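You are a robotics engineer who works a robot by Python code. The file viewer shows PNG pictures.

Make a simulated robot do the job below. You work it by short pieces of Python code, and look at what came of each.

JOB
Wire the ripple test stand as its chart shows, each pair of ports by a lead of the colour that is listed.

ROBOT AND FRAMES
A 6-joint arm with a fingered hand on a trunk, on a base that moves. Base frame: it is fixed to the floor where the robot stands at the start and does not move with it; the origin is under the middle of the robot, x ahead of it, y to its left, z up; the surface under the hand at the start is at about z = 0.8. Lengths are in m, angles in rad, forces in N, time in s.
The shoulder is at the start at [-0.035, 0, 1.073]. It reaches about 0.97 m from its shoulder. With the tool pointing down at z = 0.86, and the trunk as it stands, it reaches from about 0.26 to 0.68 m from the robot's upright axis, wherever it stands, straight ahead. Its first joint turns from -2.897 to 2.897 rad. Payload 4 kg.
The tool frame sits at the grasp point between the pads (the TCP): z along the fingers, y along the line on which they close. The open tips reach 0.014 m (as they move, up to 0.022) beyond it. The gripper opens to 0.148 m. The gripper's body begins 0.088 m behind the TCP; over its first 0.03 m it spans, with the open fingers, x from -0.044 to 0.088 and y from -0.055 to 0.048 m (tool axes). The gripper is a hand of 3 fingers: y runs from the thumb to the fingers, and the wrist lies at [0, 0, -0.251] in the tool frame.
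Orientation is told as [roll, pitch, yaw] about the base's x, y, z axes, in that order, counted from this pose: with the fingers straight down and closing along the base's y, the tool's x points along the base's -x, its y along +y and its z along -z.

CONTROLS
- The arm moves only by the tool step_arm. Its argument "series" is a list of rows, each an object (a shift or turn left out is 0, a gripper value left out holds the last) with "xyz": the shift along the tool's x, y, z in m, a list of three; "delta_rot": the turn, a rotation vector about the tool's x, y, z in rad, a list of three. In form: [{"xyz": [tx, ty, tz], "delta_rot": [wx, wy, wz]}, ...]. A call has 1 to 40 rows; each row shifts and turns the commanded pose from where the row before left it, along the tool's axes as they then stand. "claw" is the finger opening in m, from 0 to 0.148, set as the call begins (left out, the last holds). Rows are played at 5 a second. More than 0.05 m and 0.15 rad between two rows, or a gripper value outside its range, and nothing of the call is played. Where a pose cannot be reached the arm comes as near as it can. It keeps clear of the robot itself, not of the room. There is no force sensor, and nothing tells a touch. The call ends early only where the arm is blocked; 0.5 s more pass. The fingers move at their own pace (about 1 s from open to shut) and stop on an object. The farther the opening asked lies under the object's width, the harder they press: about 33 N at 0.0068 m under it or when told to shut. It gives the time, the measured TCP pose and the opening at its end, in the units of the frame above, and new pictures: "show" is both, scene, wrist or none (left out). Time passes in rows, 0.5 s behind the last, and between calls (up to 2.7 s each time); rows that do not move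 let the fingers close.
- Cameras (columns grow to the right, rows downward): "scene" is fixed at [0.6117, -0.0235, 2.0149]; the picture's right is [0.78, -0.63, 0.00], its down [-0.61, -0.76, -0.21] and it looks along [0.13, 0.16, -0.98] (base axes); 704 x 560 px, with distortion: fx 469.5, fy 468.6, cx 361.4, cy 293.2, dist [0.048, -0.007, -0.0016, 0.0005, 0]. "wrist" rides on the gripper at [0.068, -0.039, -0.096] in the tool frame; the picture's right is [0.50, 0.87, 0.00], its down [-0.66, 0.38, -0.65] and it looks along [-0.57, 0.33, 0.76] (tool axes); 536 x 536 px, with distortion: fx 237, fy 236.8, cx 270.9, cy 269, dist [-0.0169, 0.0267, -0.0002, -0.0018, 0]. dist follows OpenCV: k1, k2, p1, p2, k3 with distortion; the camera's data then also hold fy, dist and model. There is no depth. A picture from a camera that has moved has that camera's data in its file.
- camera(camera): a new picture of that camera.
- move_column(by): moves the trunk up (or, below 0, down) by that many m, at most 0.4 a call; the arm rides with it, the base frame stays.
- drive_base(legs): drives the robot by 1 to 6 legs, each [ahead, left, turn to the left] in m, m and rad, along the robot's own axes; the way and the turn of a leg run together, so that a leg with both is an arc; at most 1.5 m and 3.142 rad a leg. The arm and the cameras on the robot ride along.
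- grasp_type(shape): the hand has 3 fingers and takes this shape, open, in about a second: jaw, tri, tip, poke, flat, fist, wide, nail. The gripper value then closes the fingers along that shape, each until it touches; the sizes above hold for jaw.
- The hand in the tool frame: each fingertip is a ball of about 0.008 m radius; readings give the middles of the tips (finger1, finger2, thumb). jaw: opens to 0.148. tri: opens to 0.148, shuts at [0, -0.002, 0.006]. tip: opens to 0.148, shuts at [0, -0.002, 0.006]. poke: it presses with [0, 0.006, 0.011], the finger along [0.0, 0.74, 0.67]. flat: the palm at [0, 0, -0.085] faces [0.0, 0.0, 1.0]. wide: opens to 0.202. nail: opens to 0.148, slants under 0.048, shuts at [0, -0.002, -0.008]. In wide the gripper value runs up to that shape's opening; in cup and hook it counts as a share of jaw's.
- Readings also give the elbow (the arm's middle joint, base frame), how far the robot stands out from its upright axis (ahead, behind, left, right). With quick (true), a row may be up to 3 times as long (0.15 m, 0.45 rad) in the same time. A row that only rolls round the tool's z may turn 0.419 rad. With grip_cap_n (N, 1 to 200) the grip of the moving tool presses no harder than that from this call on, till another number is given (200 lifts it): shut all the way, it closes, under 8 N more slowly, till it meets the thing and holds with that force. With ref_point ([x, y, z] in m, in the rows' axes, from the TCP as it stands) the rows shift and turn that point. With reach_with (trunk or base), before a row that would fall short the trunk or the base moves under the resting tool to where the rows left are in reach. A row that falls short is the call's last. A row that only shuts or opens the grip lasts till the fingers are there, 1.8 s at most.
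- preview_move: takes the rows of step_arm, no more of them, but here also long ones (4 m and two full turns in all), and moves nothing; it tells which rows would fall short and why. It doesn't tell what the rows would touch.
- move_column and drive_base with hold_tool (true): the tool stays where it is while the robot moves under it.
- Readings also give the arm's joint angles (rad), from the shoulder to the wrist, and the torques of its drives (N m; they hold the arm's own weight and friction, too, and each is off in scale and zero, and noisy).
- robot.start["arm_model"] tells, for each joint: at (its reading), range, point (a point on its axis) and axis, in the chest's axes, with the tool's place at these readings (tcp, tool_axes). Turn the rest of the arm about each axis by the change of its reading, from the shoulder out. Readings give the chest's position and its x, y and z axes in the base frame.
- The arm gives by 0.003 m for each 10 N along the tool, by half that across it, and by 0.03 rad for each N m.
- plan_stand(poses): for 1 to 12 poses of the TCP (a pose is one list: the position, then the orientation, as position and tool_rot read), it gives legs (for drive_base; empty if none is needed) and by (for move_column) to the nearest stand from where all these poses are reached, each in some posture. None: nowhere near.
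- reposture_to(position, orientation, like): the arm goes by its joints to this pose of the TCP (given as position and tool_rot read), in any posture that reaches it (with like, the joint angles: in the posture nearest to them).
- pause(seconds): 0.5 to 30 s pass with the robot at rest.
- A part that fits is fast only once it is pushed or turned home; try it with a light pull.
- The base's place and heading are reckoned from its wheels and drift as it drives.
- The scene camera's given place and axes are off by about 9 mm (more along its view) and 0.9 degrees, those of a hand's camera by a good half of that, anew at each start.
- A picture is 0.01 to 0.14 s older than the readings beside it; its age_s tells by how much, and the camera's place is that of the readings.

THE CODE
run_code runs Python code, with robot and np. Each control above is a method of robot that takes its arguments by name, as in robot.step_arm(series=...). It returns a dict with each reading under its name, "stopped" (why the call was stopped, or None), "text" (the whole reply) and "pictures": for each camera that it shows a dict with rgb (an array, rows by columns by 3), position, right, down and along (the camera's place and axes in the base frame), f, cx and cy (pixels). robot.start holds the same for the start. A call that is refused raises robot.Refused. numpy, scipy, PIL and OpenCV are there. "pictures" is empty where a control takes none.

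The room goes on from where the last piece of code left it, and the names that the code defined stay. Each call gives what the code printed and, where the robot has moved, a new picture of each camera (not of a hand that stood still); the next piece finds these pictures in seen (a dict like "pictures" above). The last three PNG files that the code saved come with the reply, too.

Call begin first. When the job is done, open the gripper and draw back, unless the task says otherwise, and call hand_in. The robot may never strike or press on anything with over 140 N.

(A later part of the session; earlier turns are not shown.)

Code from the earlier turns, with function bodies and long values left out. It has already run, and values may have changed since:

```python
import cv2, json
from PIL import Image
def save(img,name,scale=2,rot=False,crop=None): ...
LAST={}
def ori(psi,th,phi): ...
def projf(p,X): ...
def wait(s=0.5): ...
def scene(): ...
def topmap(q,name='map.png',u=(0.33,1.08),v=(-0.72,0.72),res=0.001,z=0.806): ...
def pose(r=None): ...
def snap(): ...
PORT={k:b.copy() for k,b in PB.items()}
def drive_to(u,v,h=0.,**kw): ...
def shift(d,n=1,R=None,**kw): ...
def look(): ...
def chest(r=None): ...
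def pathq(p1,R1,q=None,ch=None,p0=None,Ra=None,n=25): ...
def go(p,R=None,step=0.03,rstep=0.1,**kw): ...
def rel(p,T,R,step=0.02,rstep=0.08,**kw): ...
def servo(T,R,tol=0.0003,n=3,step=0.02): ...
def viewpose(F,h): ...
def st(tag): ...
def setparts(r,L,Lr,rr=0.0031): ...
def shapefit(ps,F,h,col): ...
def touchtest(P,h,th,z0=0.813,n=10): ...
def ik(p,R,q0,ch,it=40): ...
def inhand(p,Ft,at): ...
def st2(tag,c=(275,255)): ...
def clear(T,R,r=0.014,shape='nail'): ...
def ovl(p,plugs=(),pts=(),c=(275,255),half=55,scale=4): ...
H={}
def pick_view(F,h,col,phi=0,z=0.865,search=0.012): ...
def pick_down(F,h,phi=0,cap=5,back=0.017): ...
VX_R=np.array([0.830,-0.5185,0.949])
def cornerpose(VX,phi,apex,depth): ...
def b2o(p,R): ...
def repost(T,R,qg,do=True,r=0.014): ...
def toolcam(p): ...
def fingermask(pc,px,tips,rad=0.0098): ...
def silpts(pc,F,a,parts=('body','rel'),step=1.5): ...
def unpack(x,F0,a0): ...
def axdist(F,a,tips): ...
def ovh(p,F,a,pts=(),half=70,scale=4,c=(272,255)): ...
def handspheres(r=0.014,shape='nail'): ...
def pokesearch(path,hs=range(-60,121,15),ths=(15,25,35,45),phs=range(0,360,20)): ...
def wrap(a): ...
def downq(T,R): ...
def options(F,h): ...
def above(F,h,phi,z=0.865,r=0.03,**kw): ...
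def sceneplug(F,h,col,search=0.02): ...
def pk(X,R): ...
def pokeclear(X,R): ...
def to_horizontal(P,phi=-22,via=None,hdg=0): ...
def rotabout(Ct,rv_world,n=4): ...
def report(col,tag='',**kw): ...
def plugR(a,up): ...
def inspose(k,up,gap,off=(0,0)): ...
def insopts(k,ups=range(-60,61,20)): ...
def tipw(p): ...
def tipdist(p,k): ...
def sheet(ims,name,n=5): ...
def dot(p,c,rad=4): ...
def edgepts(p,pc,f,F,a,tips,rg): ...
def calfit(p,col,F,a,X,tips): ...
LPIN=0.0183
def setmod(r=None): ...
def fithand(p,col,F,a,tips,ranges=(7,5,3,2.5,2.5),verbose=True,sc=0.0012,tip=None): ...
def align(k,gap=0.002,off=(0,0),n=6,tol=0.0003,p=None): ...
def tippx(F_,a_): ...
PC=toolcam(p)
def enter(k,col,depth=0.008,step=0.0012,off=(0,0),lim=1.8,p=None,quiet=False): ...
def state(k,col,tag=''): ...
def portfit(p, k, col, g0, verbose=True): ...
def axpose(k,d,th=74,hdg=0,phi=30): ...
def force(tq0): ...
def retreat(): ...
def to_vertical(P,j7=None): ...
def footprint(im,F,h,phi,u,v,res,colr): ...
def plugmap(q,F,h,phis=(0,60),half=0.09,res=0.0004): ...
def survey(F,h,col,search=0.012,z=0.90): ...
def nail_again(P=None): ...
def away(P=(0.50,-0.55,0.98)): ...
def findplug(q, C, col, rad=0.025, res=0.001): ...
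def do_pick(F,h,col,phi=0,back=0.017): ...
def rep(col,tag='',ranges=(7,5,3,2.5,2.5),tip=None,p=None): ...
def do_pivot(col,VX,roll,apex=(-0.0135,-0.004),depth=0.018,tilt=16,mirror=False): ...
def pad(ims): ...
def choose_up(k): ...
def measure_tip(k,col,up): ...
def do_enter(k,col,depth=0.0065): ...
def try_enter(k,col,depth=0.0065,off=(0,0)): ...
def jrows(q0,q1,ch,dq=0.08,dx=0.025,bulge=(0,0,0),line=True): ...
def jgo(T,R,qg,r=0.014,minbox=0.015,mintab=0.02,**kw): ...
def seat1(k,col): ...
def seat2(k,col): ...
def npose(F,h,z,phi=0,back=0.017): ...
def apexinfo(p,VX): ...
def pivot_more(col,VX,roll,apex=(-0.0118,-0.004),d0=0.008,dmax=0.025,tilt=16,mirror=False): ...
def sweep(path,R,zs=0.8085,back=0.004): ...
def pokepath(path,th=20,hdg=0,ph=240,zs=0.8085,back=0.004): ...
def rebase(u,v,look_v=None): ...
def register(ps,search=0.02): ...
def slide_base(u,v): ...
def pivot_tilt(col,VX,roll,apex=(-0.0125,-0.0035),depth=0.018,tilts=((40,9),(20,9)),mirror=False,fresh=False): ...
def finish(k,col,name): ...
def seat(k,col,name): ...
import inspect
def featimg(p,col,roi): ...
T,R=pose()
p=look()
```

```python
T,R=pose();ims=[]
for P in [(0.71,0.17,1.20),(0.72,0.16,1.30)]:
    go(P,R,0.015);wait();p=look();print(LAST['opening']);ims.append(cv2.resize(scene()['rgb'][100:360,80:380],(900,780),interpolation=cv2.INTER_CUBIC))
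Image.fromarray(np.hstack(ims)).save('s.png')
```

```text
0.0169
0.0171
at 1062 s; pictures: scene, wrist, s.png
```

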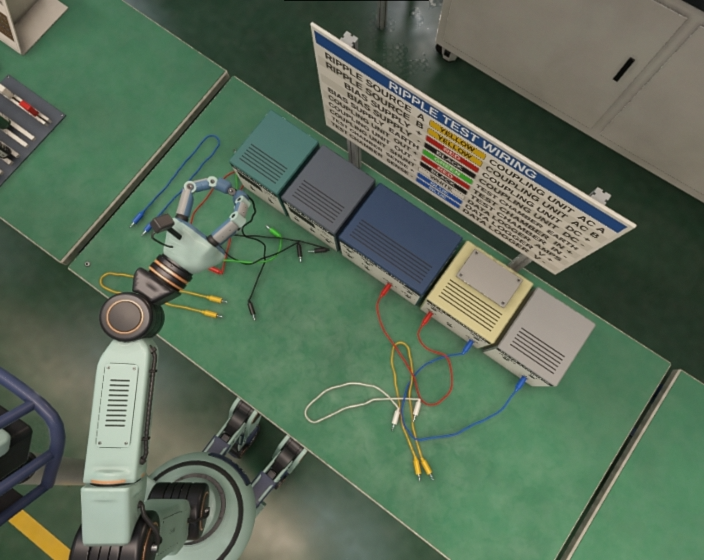

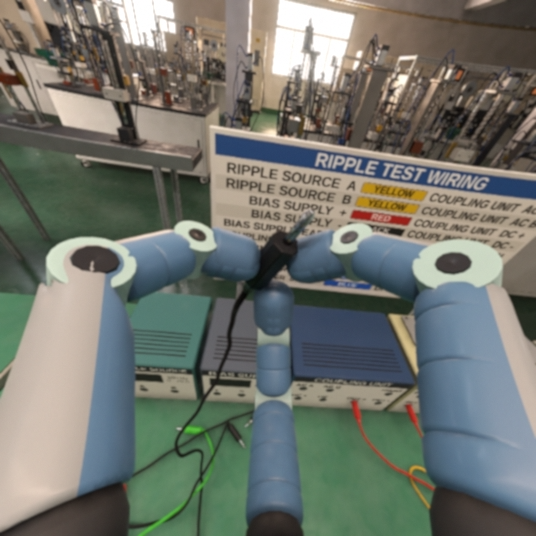

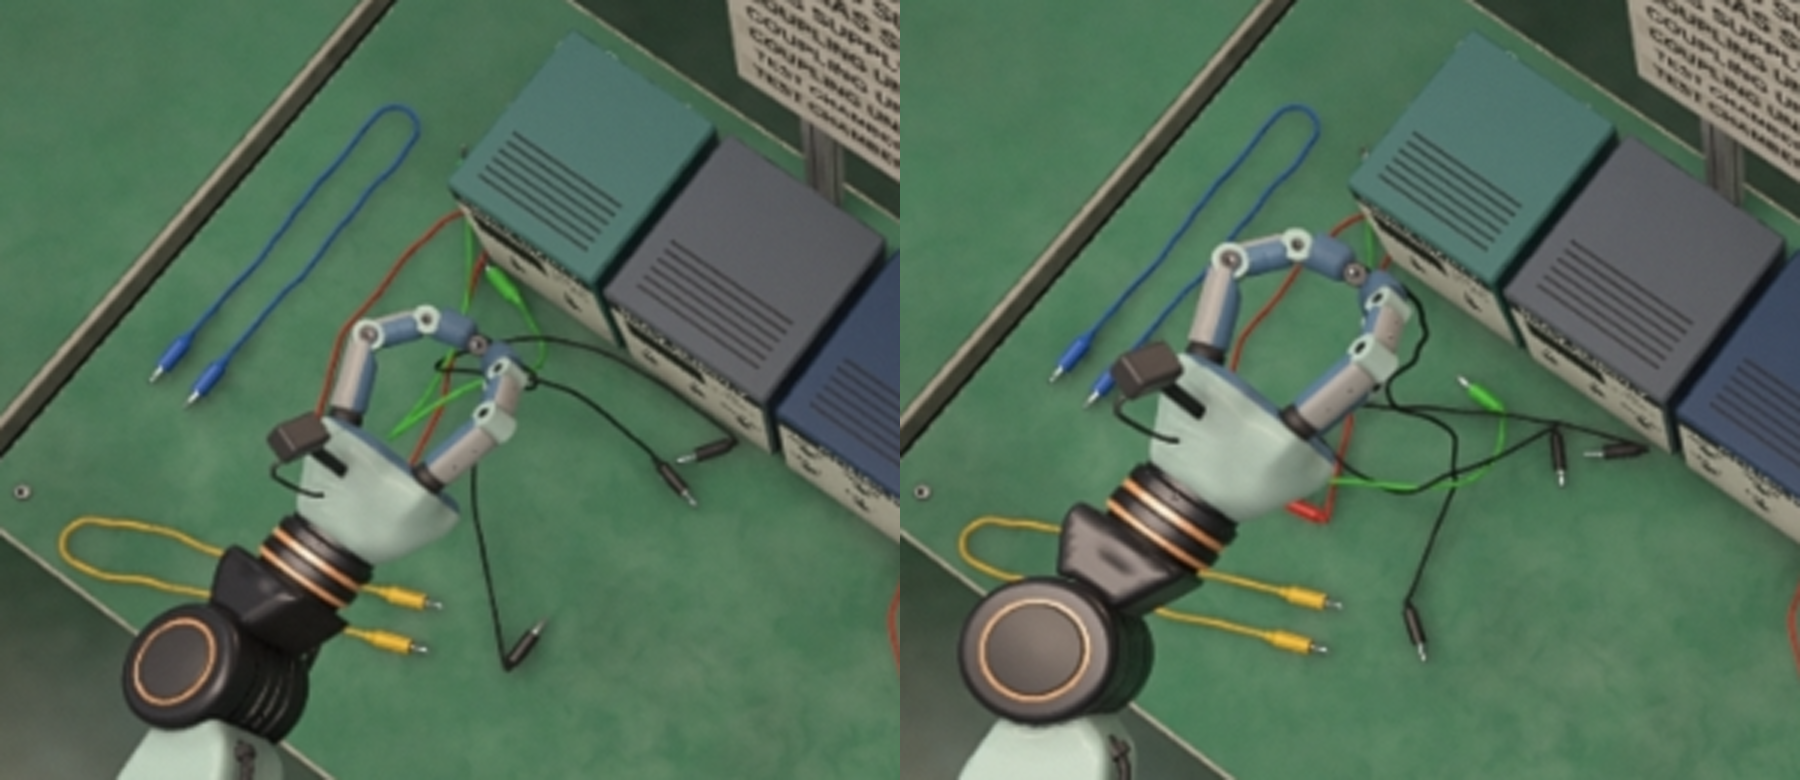

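```python
T,R=pose();ims=[]
p=look();a=cv2.resize(p['rgb'][380:536,120:300],(900,780),interpolation=cv2.INTER_CUBIC)
go((0.72,0.10,1.40),R,0.015);wait();p=look();print(LAST['opening'],LAST['joint angles'])
b=cv2.resize(scene()['rgb'][100:360,80:380],(900,780),interpolation=cv2.INTER_CUBIC)
Image.fromarray(np.hstack([a,b])).save('s.png')
```

```text
0.0169 [-0.449, -0.159, 0.0, 1.084, 2.251, -0.569, -0.492]
at 1065 s; pictures: scene, wrist, s.png
```

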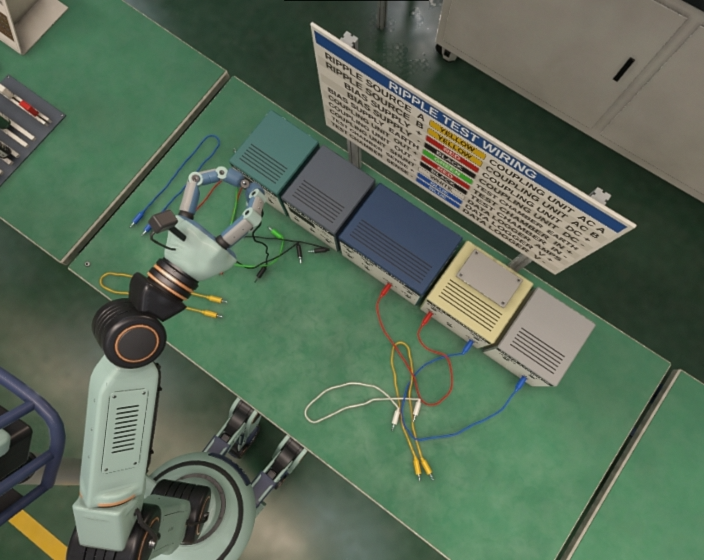

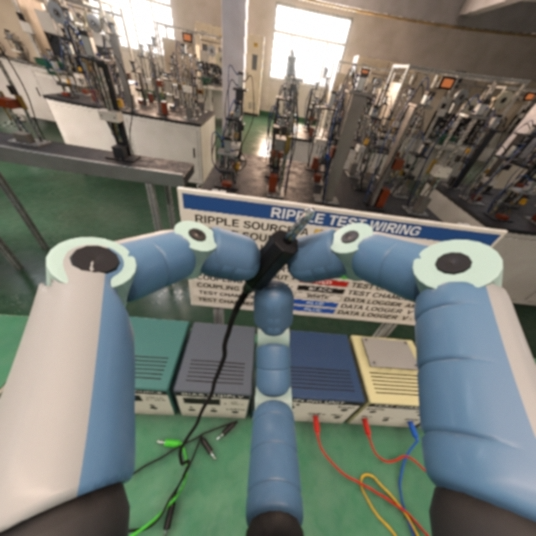

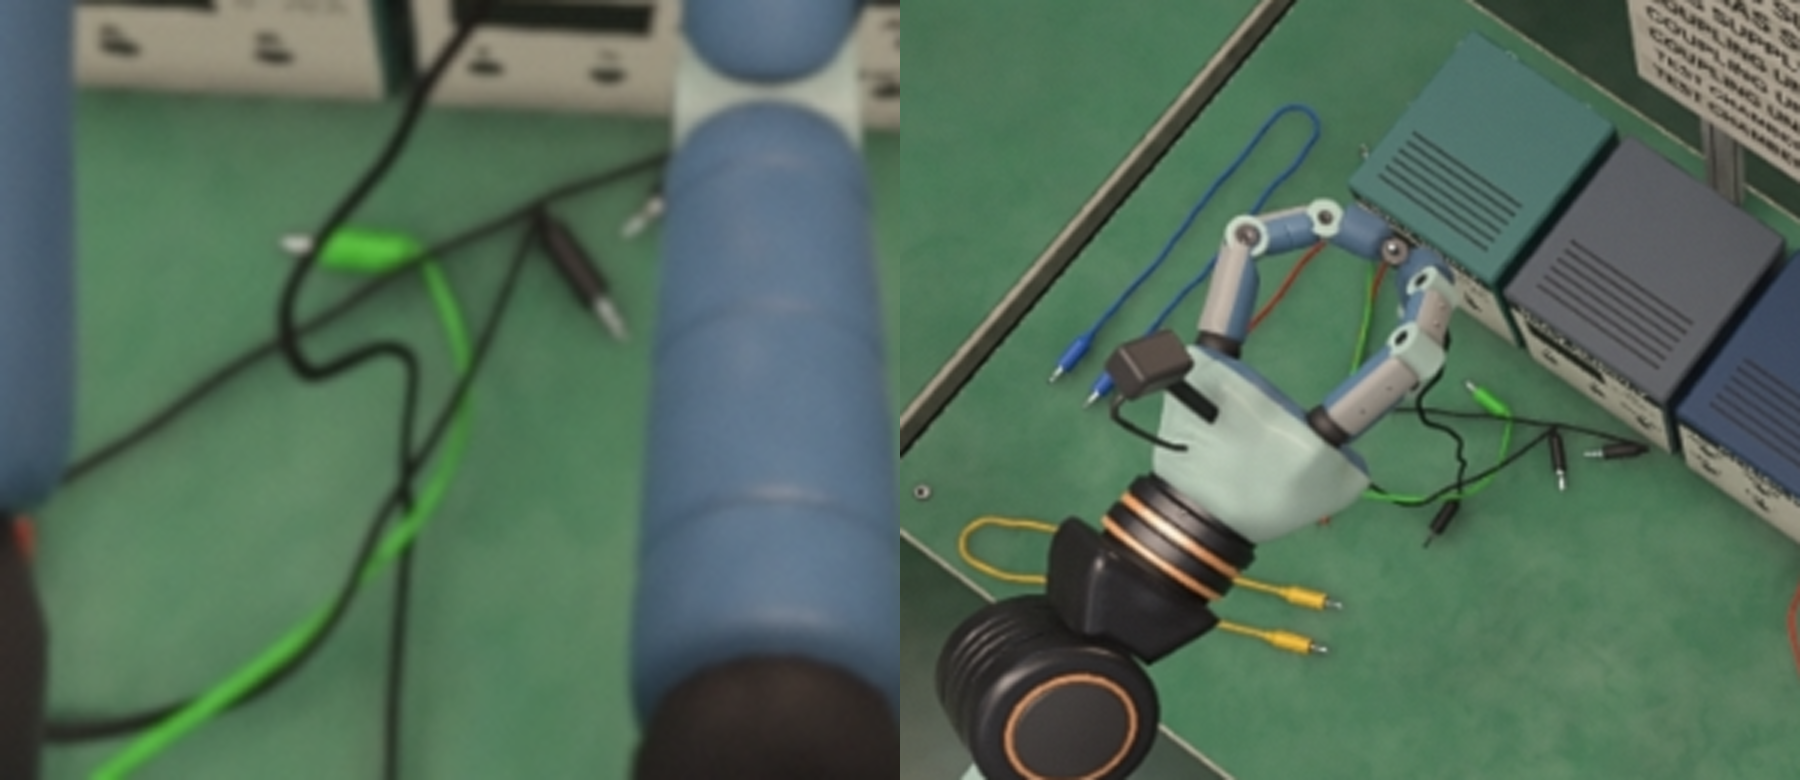

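```python
T,R=pose()
for P in [(0.70,0.10,1.47),(0.70,0.05,1.50)]:
    try: go(P,R,0.012)
    except RuntimeError as ex: print(ex)
wait();p=look();print(LAST['opening'],LAST['joint angles'],pose()[0])
a=cv2.resize(p['rgb'][380:536,120:300],(900,780),interpolation=cv2.INTER_CUBIC)
b=cv2.resize(scene()['rgb'][100:360,80:380],(900,780),interpolation=cv2.INTER_CUBIC)
Image.fromarray(np.hstack([a,b])).save('s.png')
```

```text
bad path q=[ -0.29  -0.47   0.     1.65   0.64  -0.2  -11.34] marg=-8.33 err=0.447 sing=0.20
0.0169 [-0.52, -0.037, 0.0, 0.668, 2.417, -0.808, -0.77] [0.7    0.1006 1.4698]
at 1068 s; pictures: scene, wrist, s.png
```

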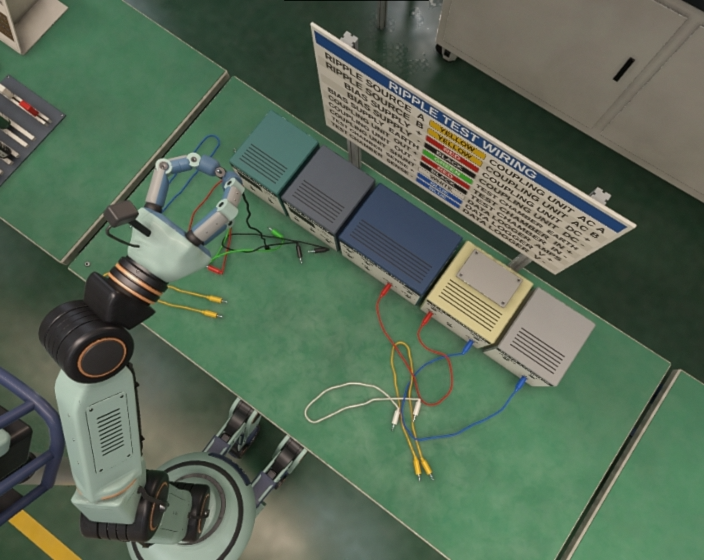

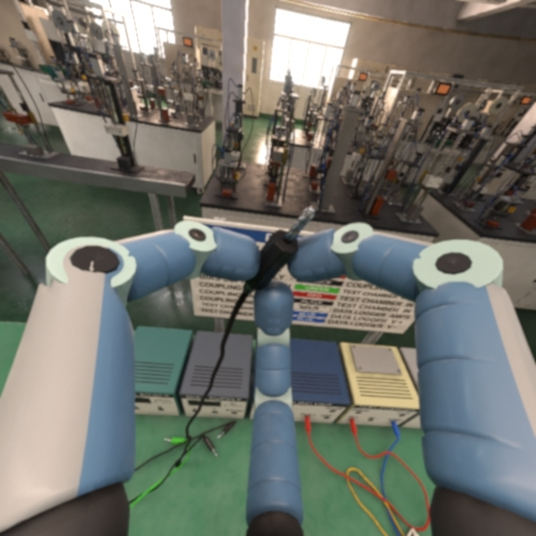

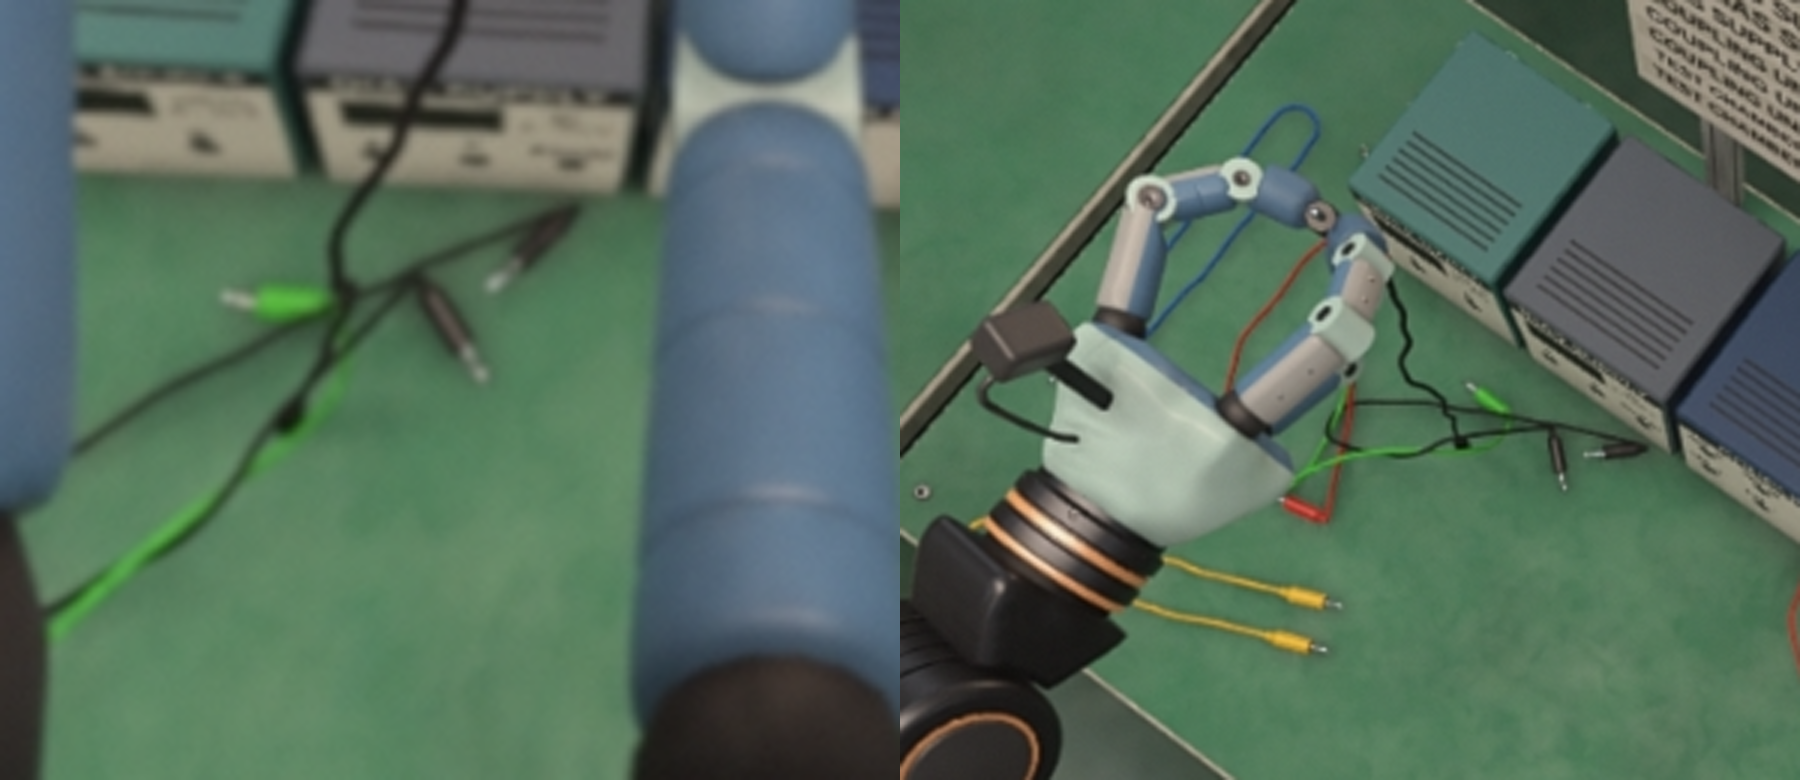

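```python
q0=np.array(LAST['joint angles'])
for P,t in [((0.68,0.10,1.56),112),((0.66,0.10,1.60),120)]:
    q,e=ik(np.array(P),ori(0,t,-22),q0,chest());print(q.round(2),e)
jgo((0.68,0.10,1.56),ori(0,112,-22),q0)
wait();p=look();print(LAST['opening'],LAST['joint angles'],pose()[0])
b=cv2.resize(scene()['rgb'][100:360,80:380],(1200,1040),interpolation=cv2.INTER_CUBIC)
Image.fromarray(b).save('s.png')
```

```text
[-0.52 -0.06  0.    0.72  2.02 -0.46 -0.43] 6.551687393815856e-05
[-0.54 -0.04  0.    0.66  1.83 -0.39 -0.29] 2.5926637337001387e-05
0.0169 [-0.515, -0.063, 0.0, 0.73, 2.025, -0.452, -0.433] [0.6811 0.0991 1.5594]
at 1070 s; pictures: scene, wrist, s.png
```

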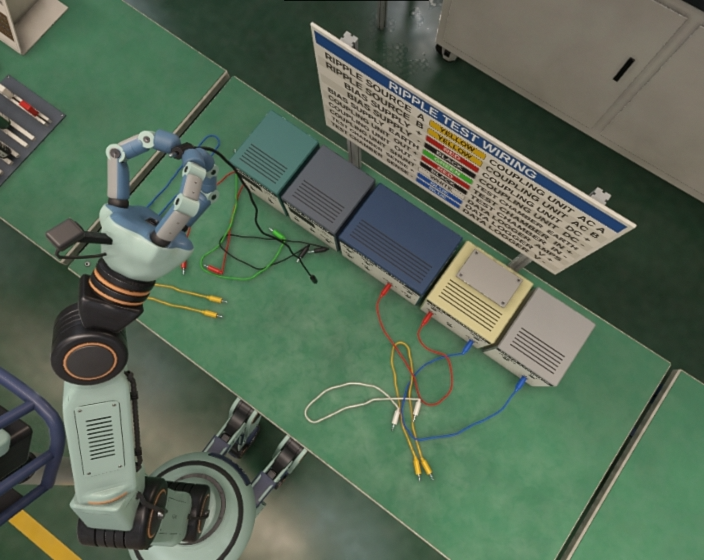

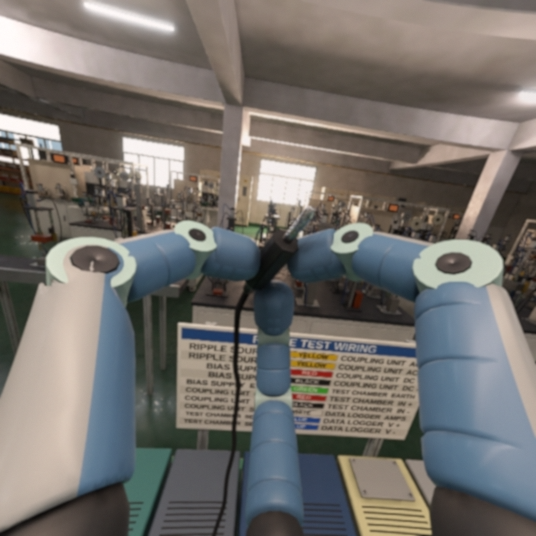

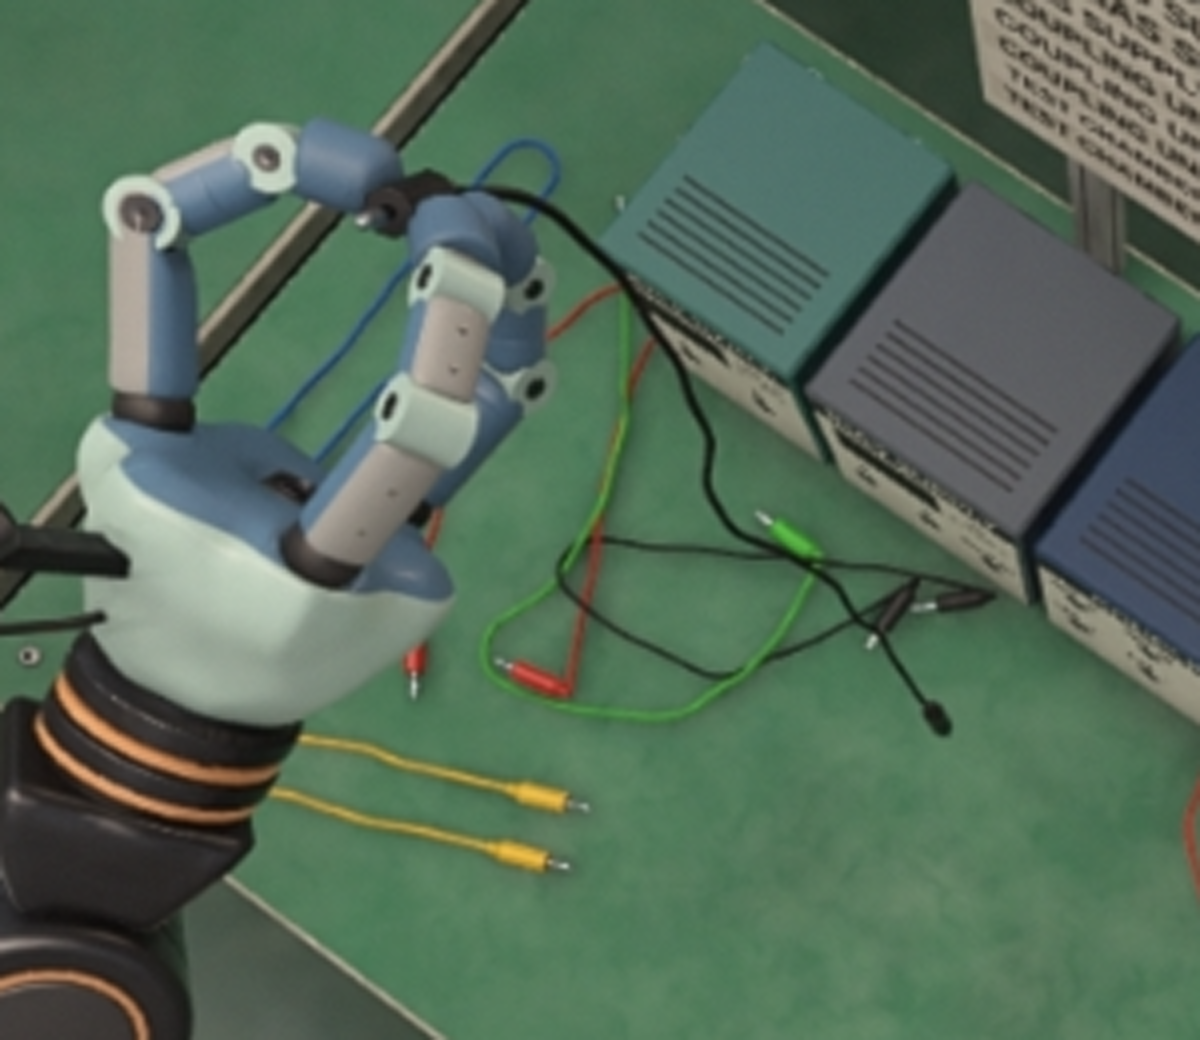

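```python
q0=np.array(LAST['joint angles']);W=[((0.62,0.04,1.55),120),((0.62,0.02,1.47),120),((0.63,-0.06,1.38),112),((0.66,-0.16,1.27),105),((0.68,-0.25,1.15),95)]
q=q0
for P,t in W:
    for g in [q,np.r_[q[:4],0.3,-0.5,1.2]]:
        q1,e=ik(np.array(P),ori(0,t,-22),g,chest())
        if e<1e-3 and q1[5]<0: break
    q=q1;print(P,q.round(2),e)
```

```text
(0.62, 0.04, 1.55) [-0.27 -0.35  0.    1.2   1.22 -0.2   0.56] 1.5993178551298668e-06
(0.62, 0.02, 1.47) [-0.11 -0.46  0.    1.56  0.26 -0.31  1.63] 4.464595431318217e-08
(0.63, -0.06, 1.38) [ 0.35 -0.49  0.    1.76 -0.69 -0.46  2.8 ] 6.401626382007519e-07
(0.66, -0.16, 1.27) [ 0.66 -0.32  0.    1.87 -0.85 -0.8   2.99] 4.179631086408588e-08
(0.68, -0.25, 1.15) [ 0.81 -0.1   0.    1.88 -0.98 -0.97  2.99] 4.449614604606629e-06
at 1070 s; pictures: none, as the robot has not moved
```

```python
def jg(P,t,phi=-22,**kw): return jgo(P,ori(0,t,phi),np.array(LAST['joint angles']),**kw)
jg((0.64,0.11,1.55),112)
drive_to(0.129,-0.09);wait(1.0) if 'seconds' in inspect.signature(wait).parameters or len(inspect.signature(wait).parameters) else wait()
T,R=pose();print(T)
jg((0.63,T[1],1.45),108);print(LAST['joint angles'])
drive_to(0.129,-0.16);T,R=pose()
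jg((0.65,T[1],1.38),104);print(LAST['joint angles'])
drive_to(0.129,-0.25);T,R=pose();print(T)
jg((0.67,T[1]-0.02,1.28),100);print(LAST['joint angles'],LAST['opening'])
```

```text
drive None [ 0.131 -0.088 -0.002]
[0.64   0.0183 1.5497]
[-0.649, -0.38, 0.0, 1.435, 1.321, -0.553, 0.291]
drive None [ 0.127 -0.155  0.001]
[-0.571, -0.391, 0.0, 1.6, 1.216, -0.529, 0.499]
drive None [ 0.13  -0.25  -0.005]
[ 0.6528 -0.1471  1.378 ]
[-0.419, -0.412, 0.0, 1.847, 0.908, -0.487, 0.929] 0.0169
at 1086 s; pictures: scene, wrist
```

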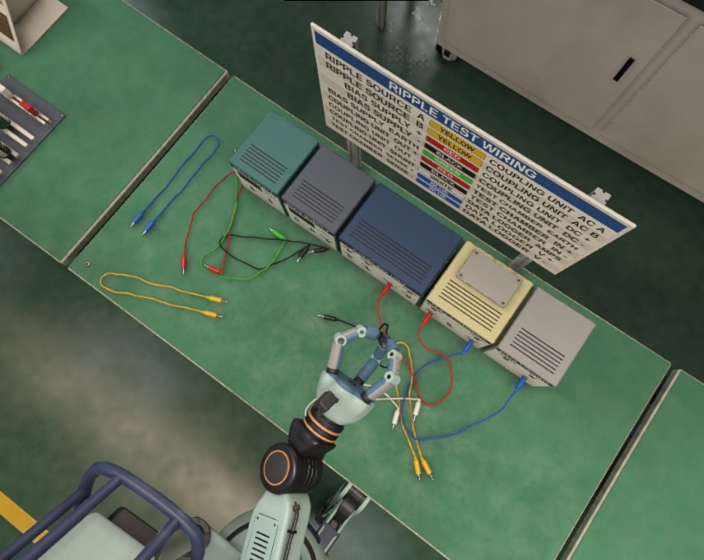

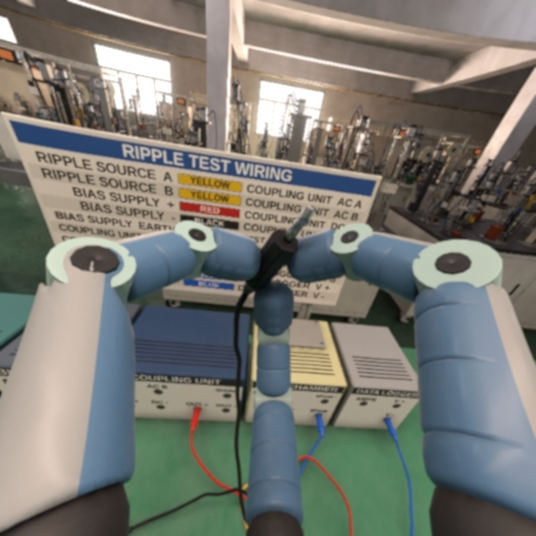

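```python
jg((0.69,-0.27,1.16),95);jg((0.71,-0.37,1.05),90);jg((0.73,-0.45,0.97),90);wait();register([snap()],0.012)
p=rep('black','held');print(LAST['joint angles'])
o=[ovh(p,H['Ft'],H['at'],half=66,scale=3,c=(275,258))]
o+=do_pivot('black',VX_R,-22);sheet(o,'piv.png',3)
print(clear(*inspose('IN_-',20,0.0),0.013))
```

```text
reg [0] [0. 0. 0.] cost 0.0
held F [19.5 -5.5 -7.6] beta 99 az -3 cross [16.5 -5.4] ahead 3.1 mad 0.12 0.8 open 0.0169 ports 0
[0.539, 0.096, 0.0, 2.093, -0.644, -1.002, 2.482]
apex [-13.4  -3.9 -18. ]
piv1 F [20.8 -8.9 -2.3] beta 19 az 14 cross [18.7 -9.4] ahead 6.6 mad 0.4 0.94 open 0.0146 ports 1
piv2 F [21.2 -9.5 -3.1] beta 21 az 8 cross [19.1 -9.8] ahead 5.8 mad 0.52 0.7 open 0.0145 ports 1
free F [ 22.8 -10.4  -2.5] beta 49 az -16 cross [16.1 -8.5] ahead 9.2 mad 0.16 0.71 open 0.0137 ports 1
(np.float64(0.0153), 2, np.float64(0.0116), 14)
at 1105 s; pictures: scene, wrist, piv.png
```

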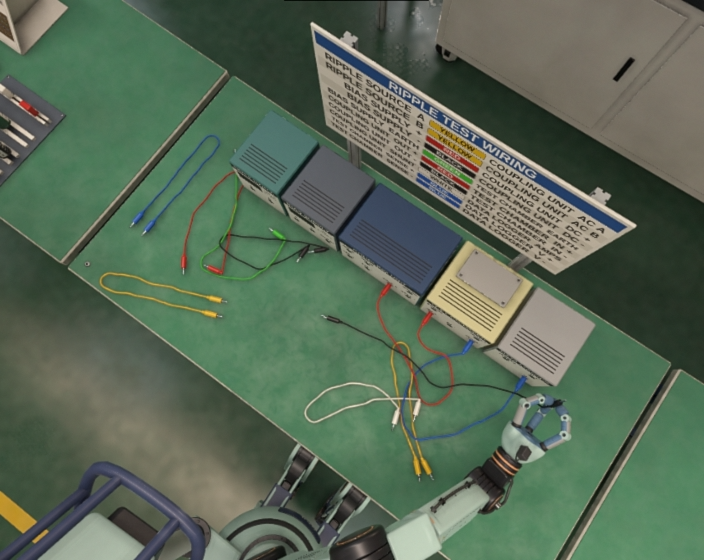

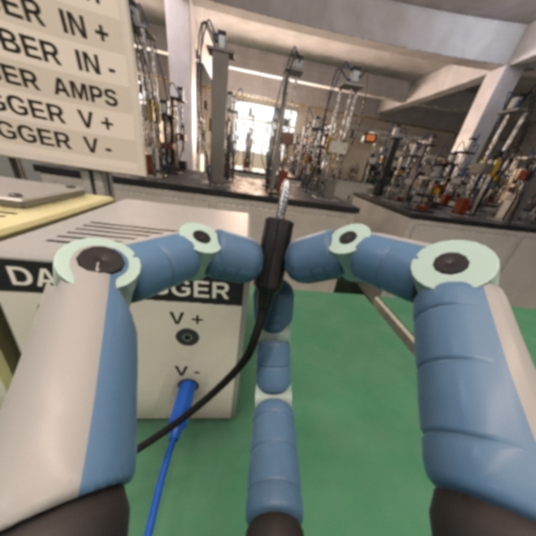

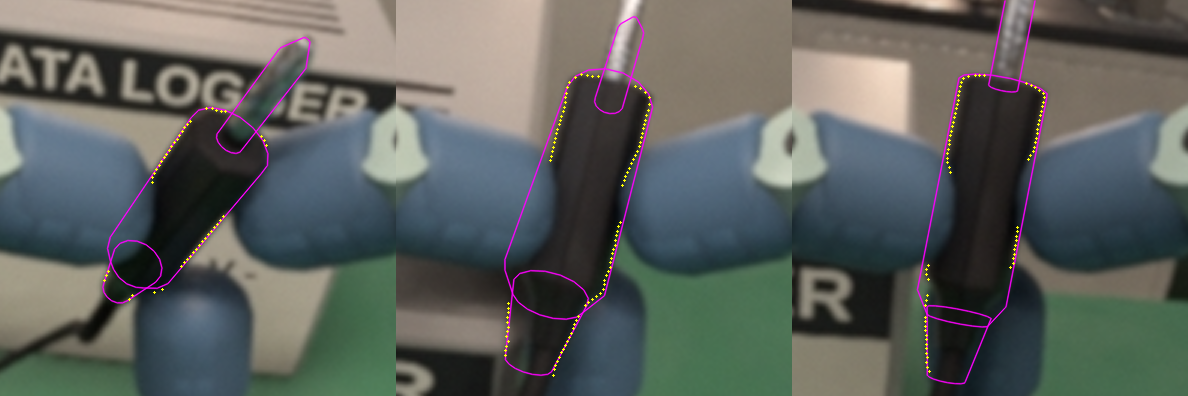

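```python
go([0.72,-0.42,0.97],pose()[1],0.02);jg((0.70,-0.28,0.96),80,-25);wait();register([snap()],0.012)
p=rep('black','held');o=[ovh(p,H['Ft'],H['at'],half=80,scale=5,c=(275,245))];sheet(o,'piv.png',1)
```

```text
reg [6] [-0.0008  0.0018 -0.001 ] cost 4.3
held F [19.  -7.1  5.5] beta 47 az -13 cross [ 4.6 -3.7] ahead 20.3 mad 0.24 0.91 open 0.0136 ports 6
at 1110 s; pictures: scene, wrist, piv.png
```

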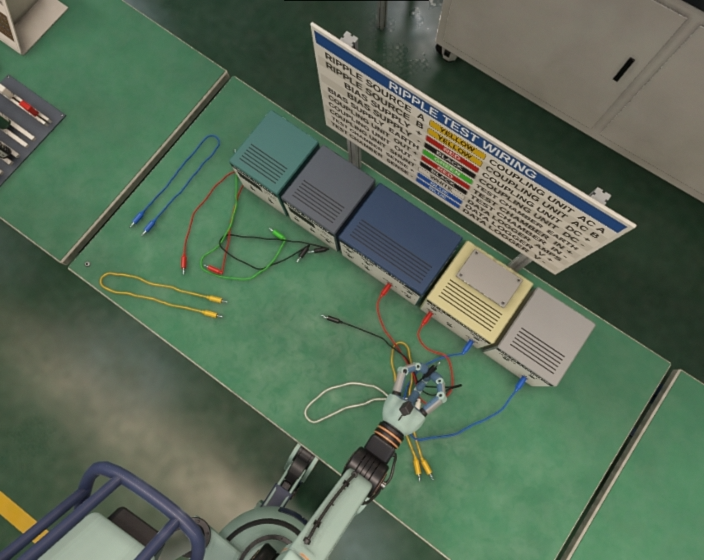

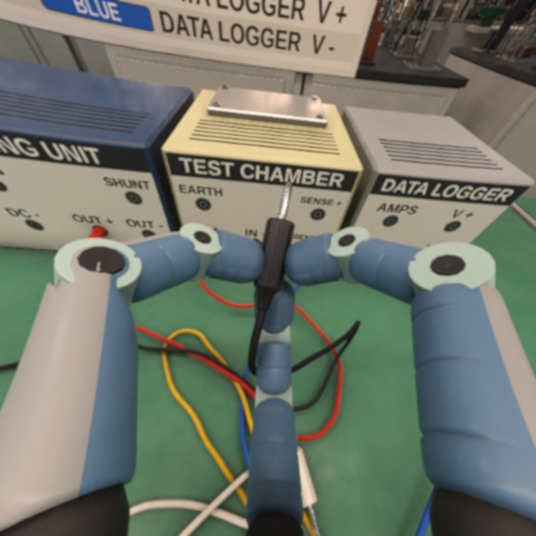

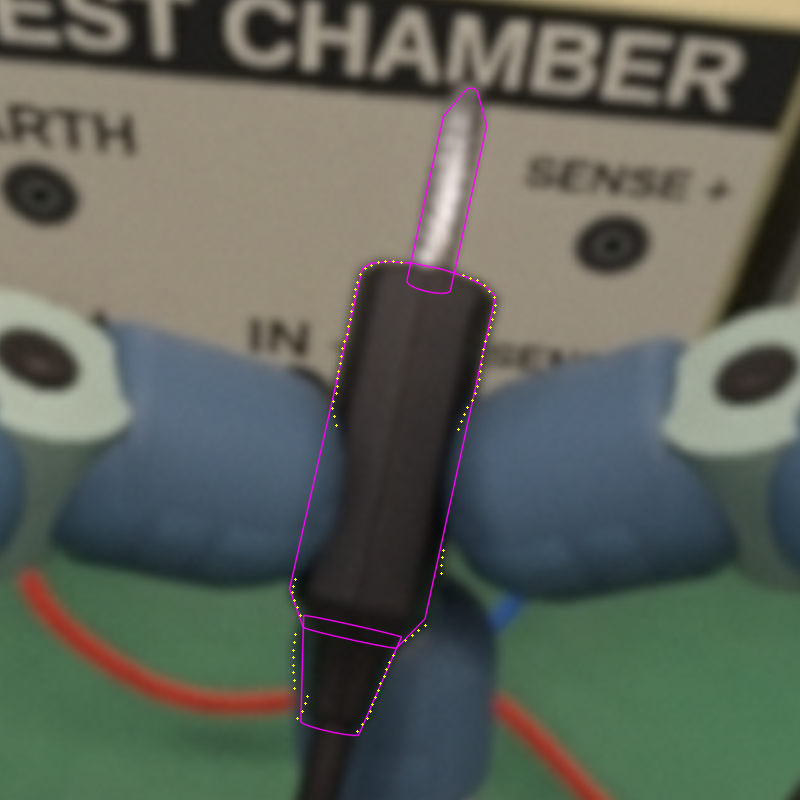

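```python
p=rep('black','held');print(clear(*inspose('IN_-',20,0.0),0.013))
ims=do_enter('IN_-','black');sheet(ims,'ina.png',6);print(H['depth'])
```

```text
held F [19.  -7.1  5.3] beta 46 az -13 cross [ 4.9 -3.9] ahead 20.0 mad 0.27 0.91 open 0.0136 ports 7
(np.float64(0.0168), 2, np.float64(0.0171), 14)
up 15 [ 1.68 -0.63 -0.29] tab 0.0198
near F [17.6 -6.4  6. ] beta 31 az -7 cross [ 9.1 -5.4] ahead 16.8 mad 0.37 0.96 open 0.0135 ports 3
glint-model [1.6 4. ] strength 9.3
tip F [16.6 -5.2  9.2] beta 36 az -9 cross [ 3.7 -3.1] ahead 22.0 mad 0.33 0.95 open 0.0122 ports 1
aligned 4 [-1.6  0.5  0.7] ang [3.7 4.3] ports ['SEN+']
resisted at [ 2.1  0.4 -0.2] steps 6
0.0020859379401795275
at 1126 s; pictures: scene, wrist, ina.png
```

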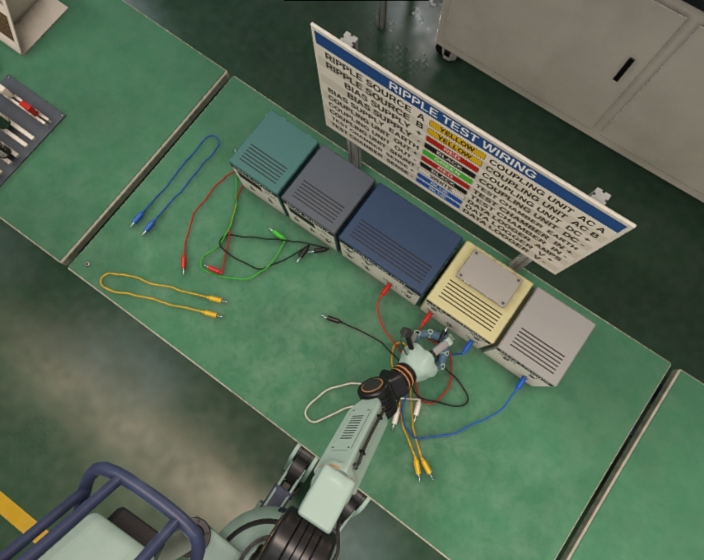

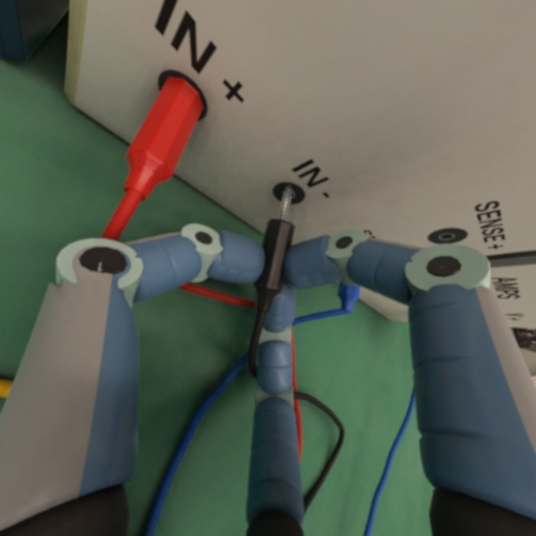

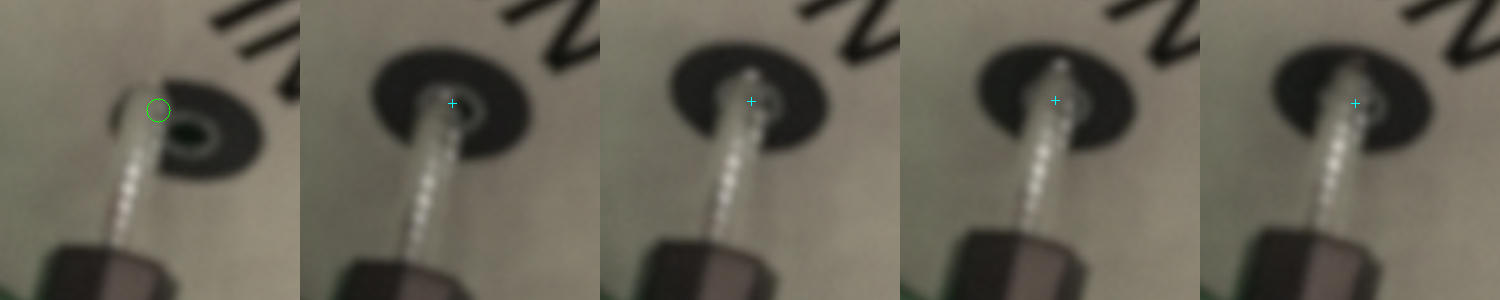

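```python
shift([-0.0045,0,0],2);p=rep('black','back',ranges=(3,2.5,2.5))
c=projf(PC,H['Ft']+LPIN*H['at'])[0];print(c,projf(p,PORT['IN_-']))
sheet([ovh(p,H['Ft'],H['at'],half=75,scale=6,c=(277,245)),ovl(p,half=75,scale=6,c=(277,245))],'o.png',2)
```

```text
back F [17.8 -5.9  7.7] beta 44 az -12 cross [ 2.6 -2.5] ahead 22.5 mad 0.25 0.97 open 0.012 ports 1
[289.4959 185.4644] [[290.4596 189.6707]]
at 1127 s; pictures: scene, wrist, o.png
```

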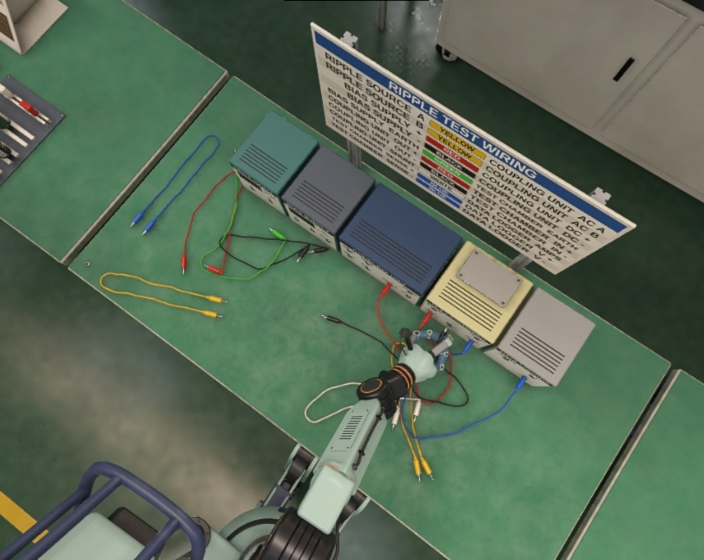

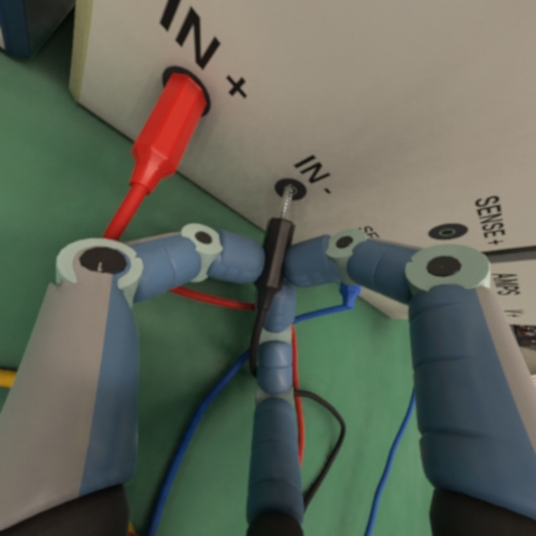

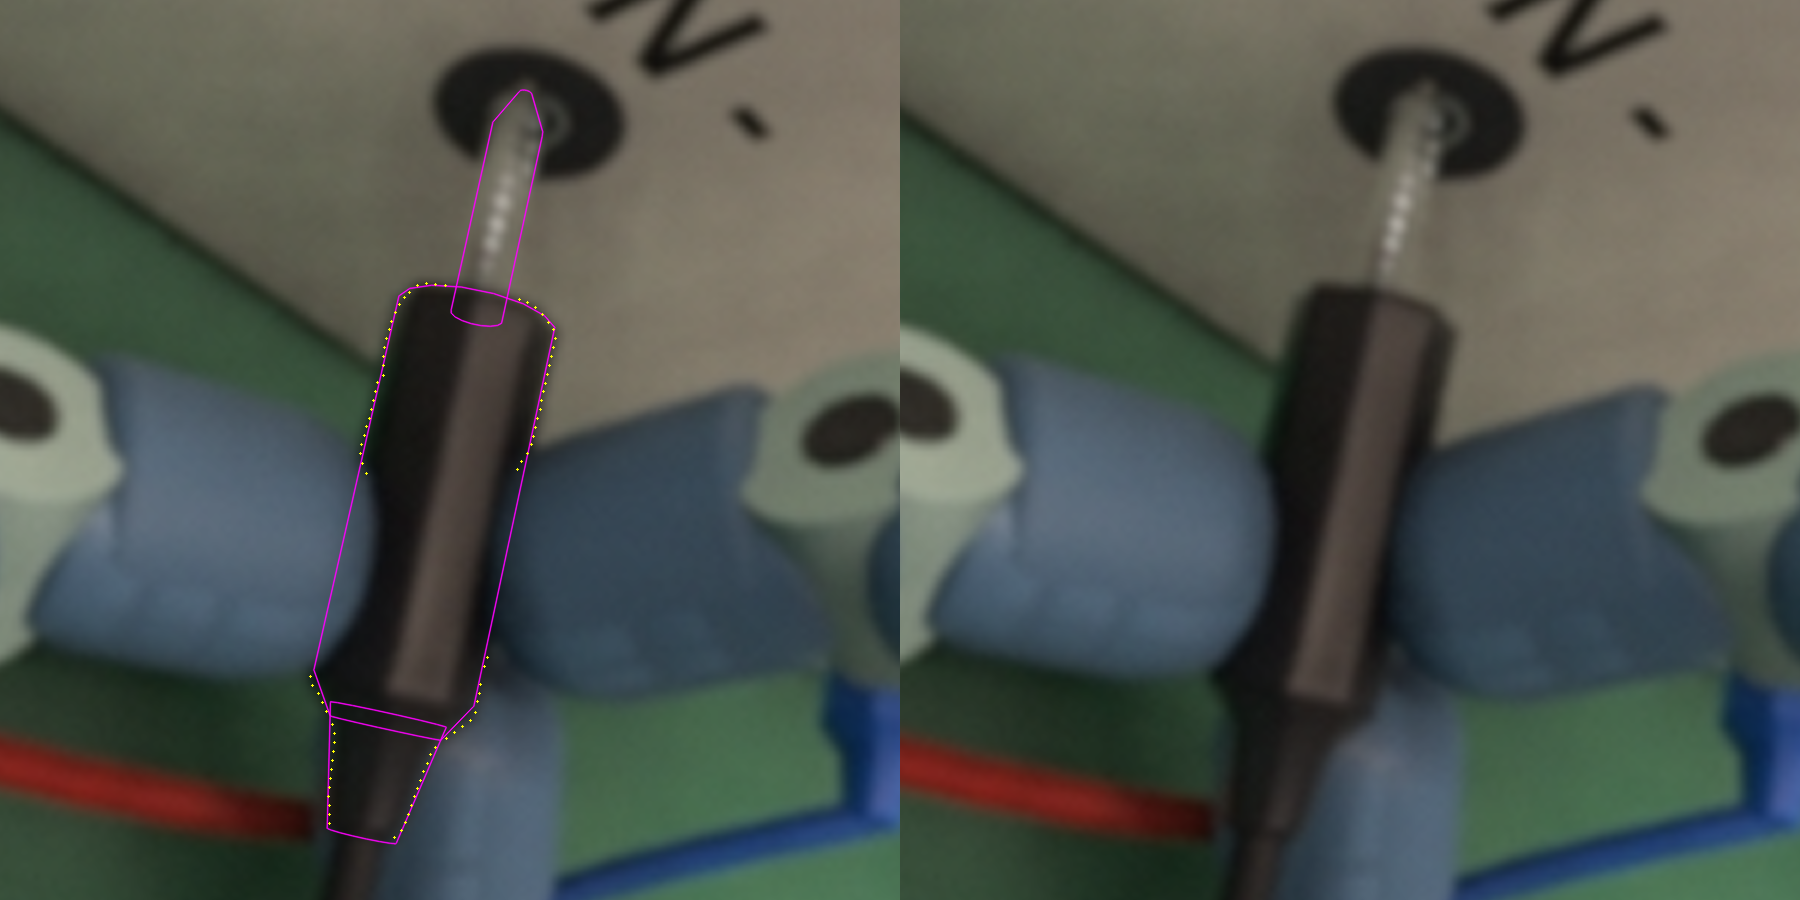

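```python
d_,s_=dot(p,c+[0,-1],2);print(d_,s_,LAST['fingertips'])
shift([-0.003,0,0],1)
p=rep('black','tip',ranges=(2.5,2.5),tip=np.array([289.8,185.2]))
print('ang',np.degrees(p['R']@H['at']))
T,R=inspose('IN_-',15,0.005);print(clear(T,R,0.013),pathq(T,R))
rel(p,T,R,0.004);p=rep('black','re',ranges=(2.5,2.5),tip=np.array([289.8,185.2]))
ims=try_enter('IN_-','black');sheet(ims,'ina.png',6);print(H['depth'])
```

```text
[289.6332 184.9912] 10.166374 [[0.0102, 0.0073, -0.0093], [-0.0102, 0.0062, -0.0091], [0.0004, -0.0141, -0.0089]]
tip F [17.9 -5.8  8.1] beta 43 az -12 cross [ 2.7 -2.5] ahead 22.8 mad 0.25 0.94 open 0.011 ports 2
ang [55.8355  8.8412  9.3294]
(np.float64(0.0236), 2, np.float64(0.0216), 14) (array([-0.1879,  0.2384,  0.    ,  1.7879,  1.5613, -0.5736, -0.1665]), np.float64(0.6363332090461769), np.float64(9.296506406250062e-08), np.float64(0.4281031412429741))
re F [18.1 -6.1  8.1] beta 41 az -12 cross [ 3.7 -3.1] ahead 22.2 mad 0.27 0.94 open 0.0099 ports 2
aligned 4 [-2.5  0.8  1. ] ang [-1.1 -0.8] ports ['SEN+']
enter ok at [6.2 0.4 0.2] steps 7
0.006215105790667197
at 1135 s; pictures: scene, wrist, ina.png
```

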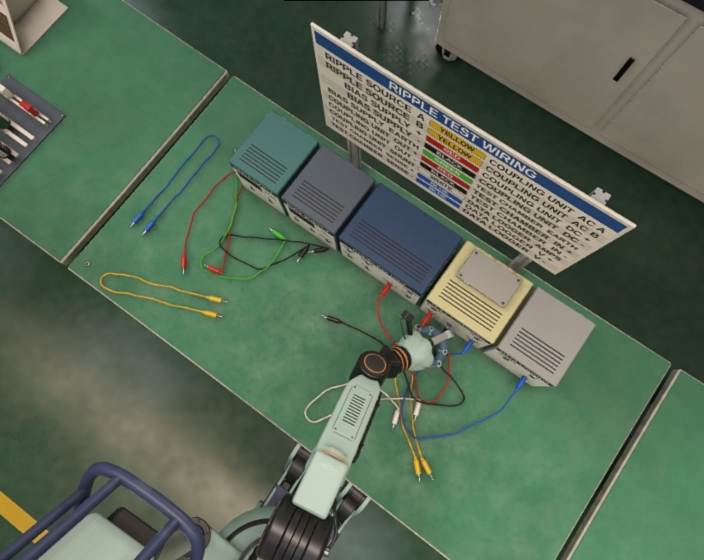

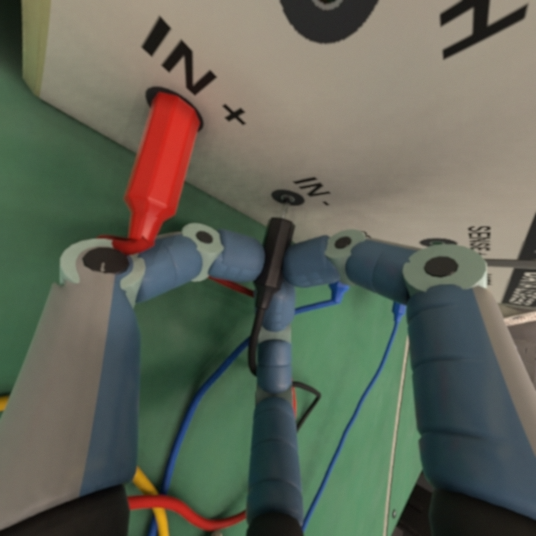

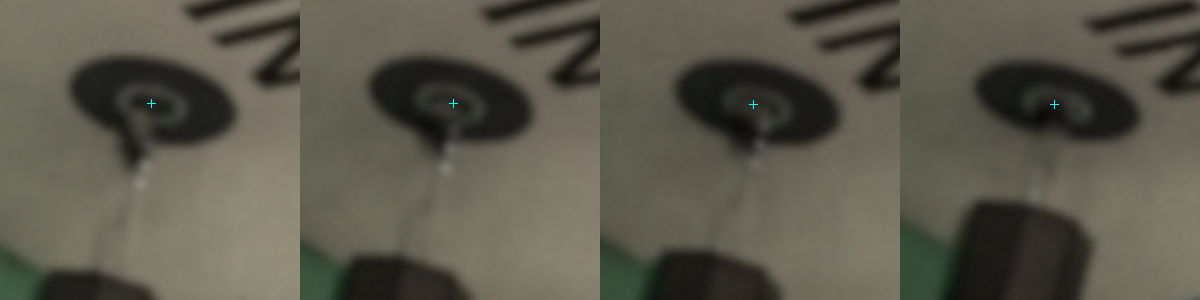

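```python
seat('IN_-','black','in')
```

```text
gap,clr [(12.2, 13.4), (9.8, 11.2), (8.1, 9.2), (6.3, 7.5)]
IN_- gap 6.6 lean [ 0.9 -2.2] n 111 / 125 mad 0.46 ports 0
push (moved,F) [(2.2, 10), (1.9, 11), (3.7, 16), (4.4, 18), (8.0, 13), (8.3, 17)] g0 6.6 clr 0.0065
pull 7.1 [-5.9  1.4  1. ]
at 1156 s; pictures: scene, wrist, inb.png
```

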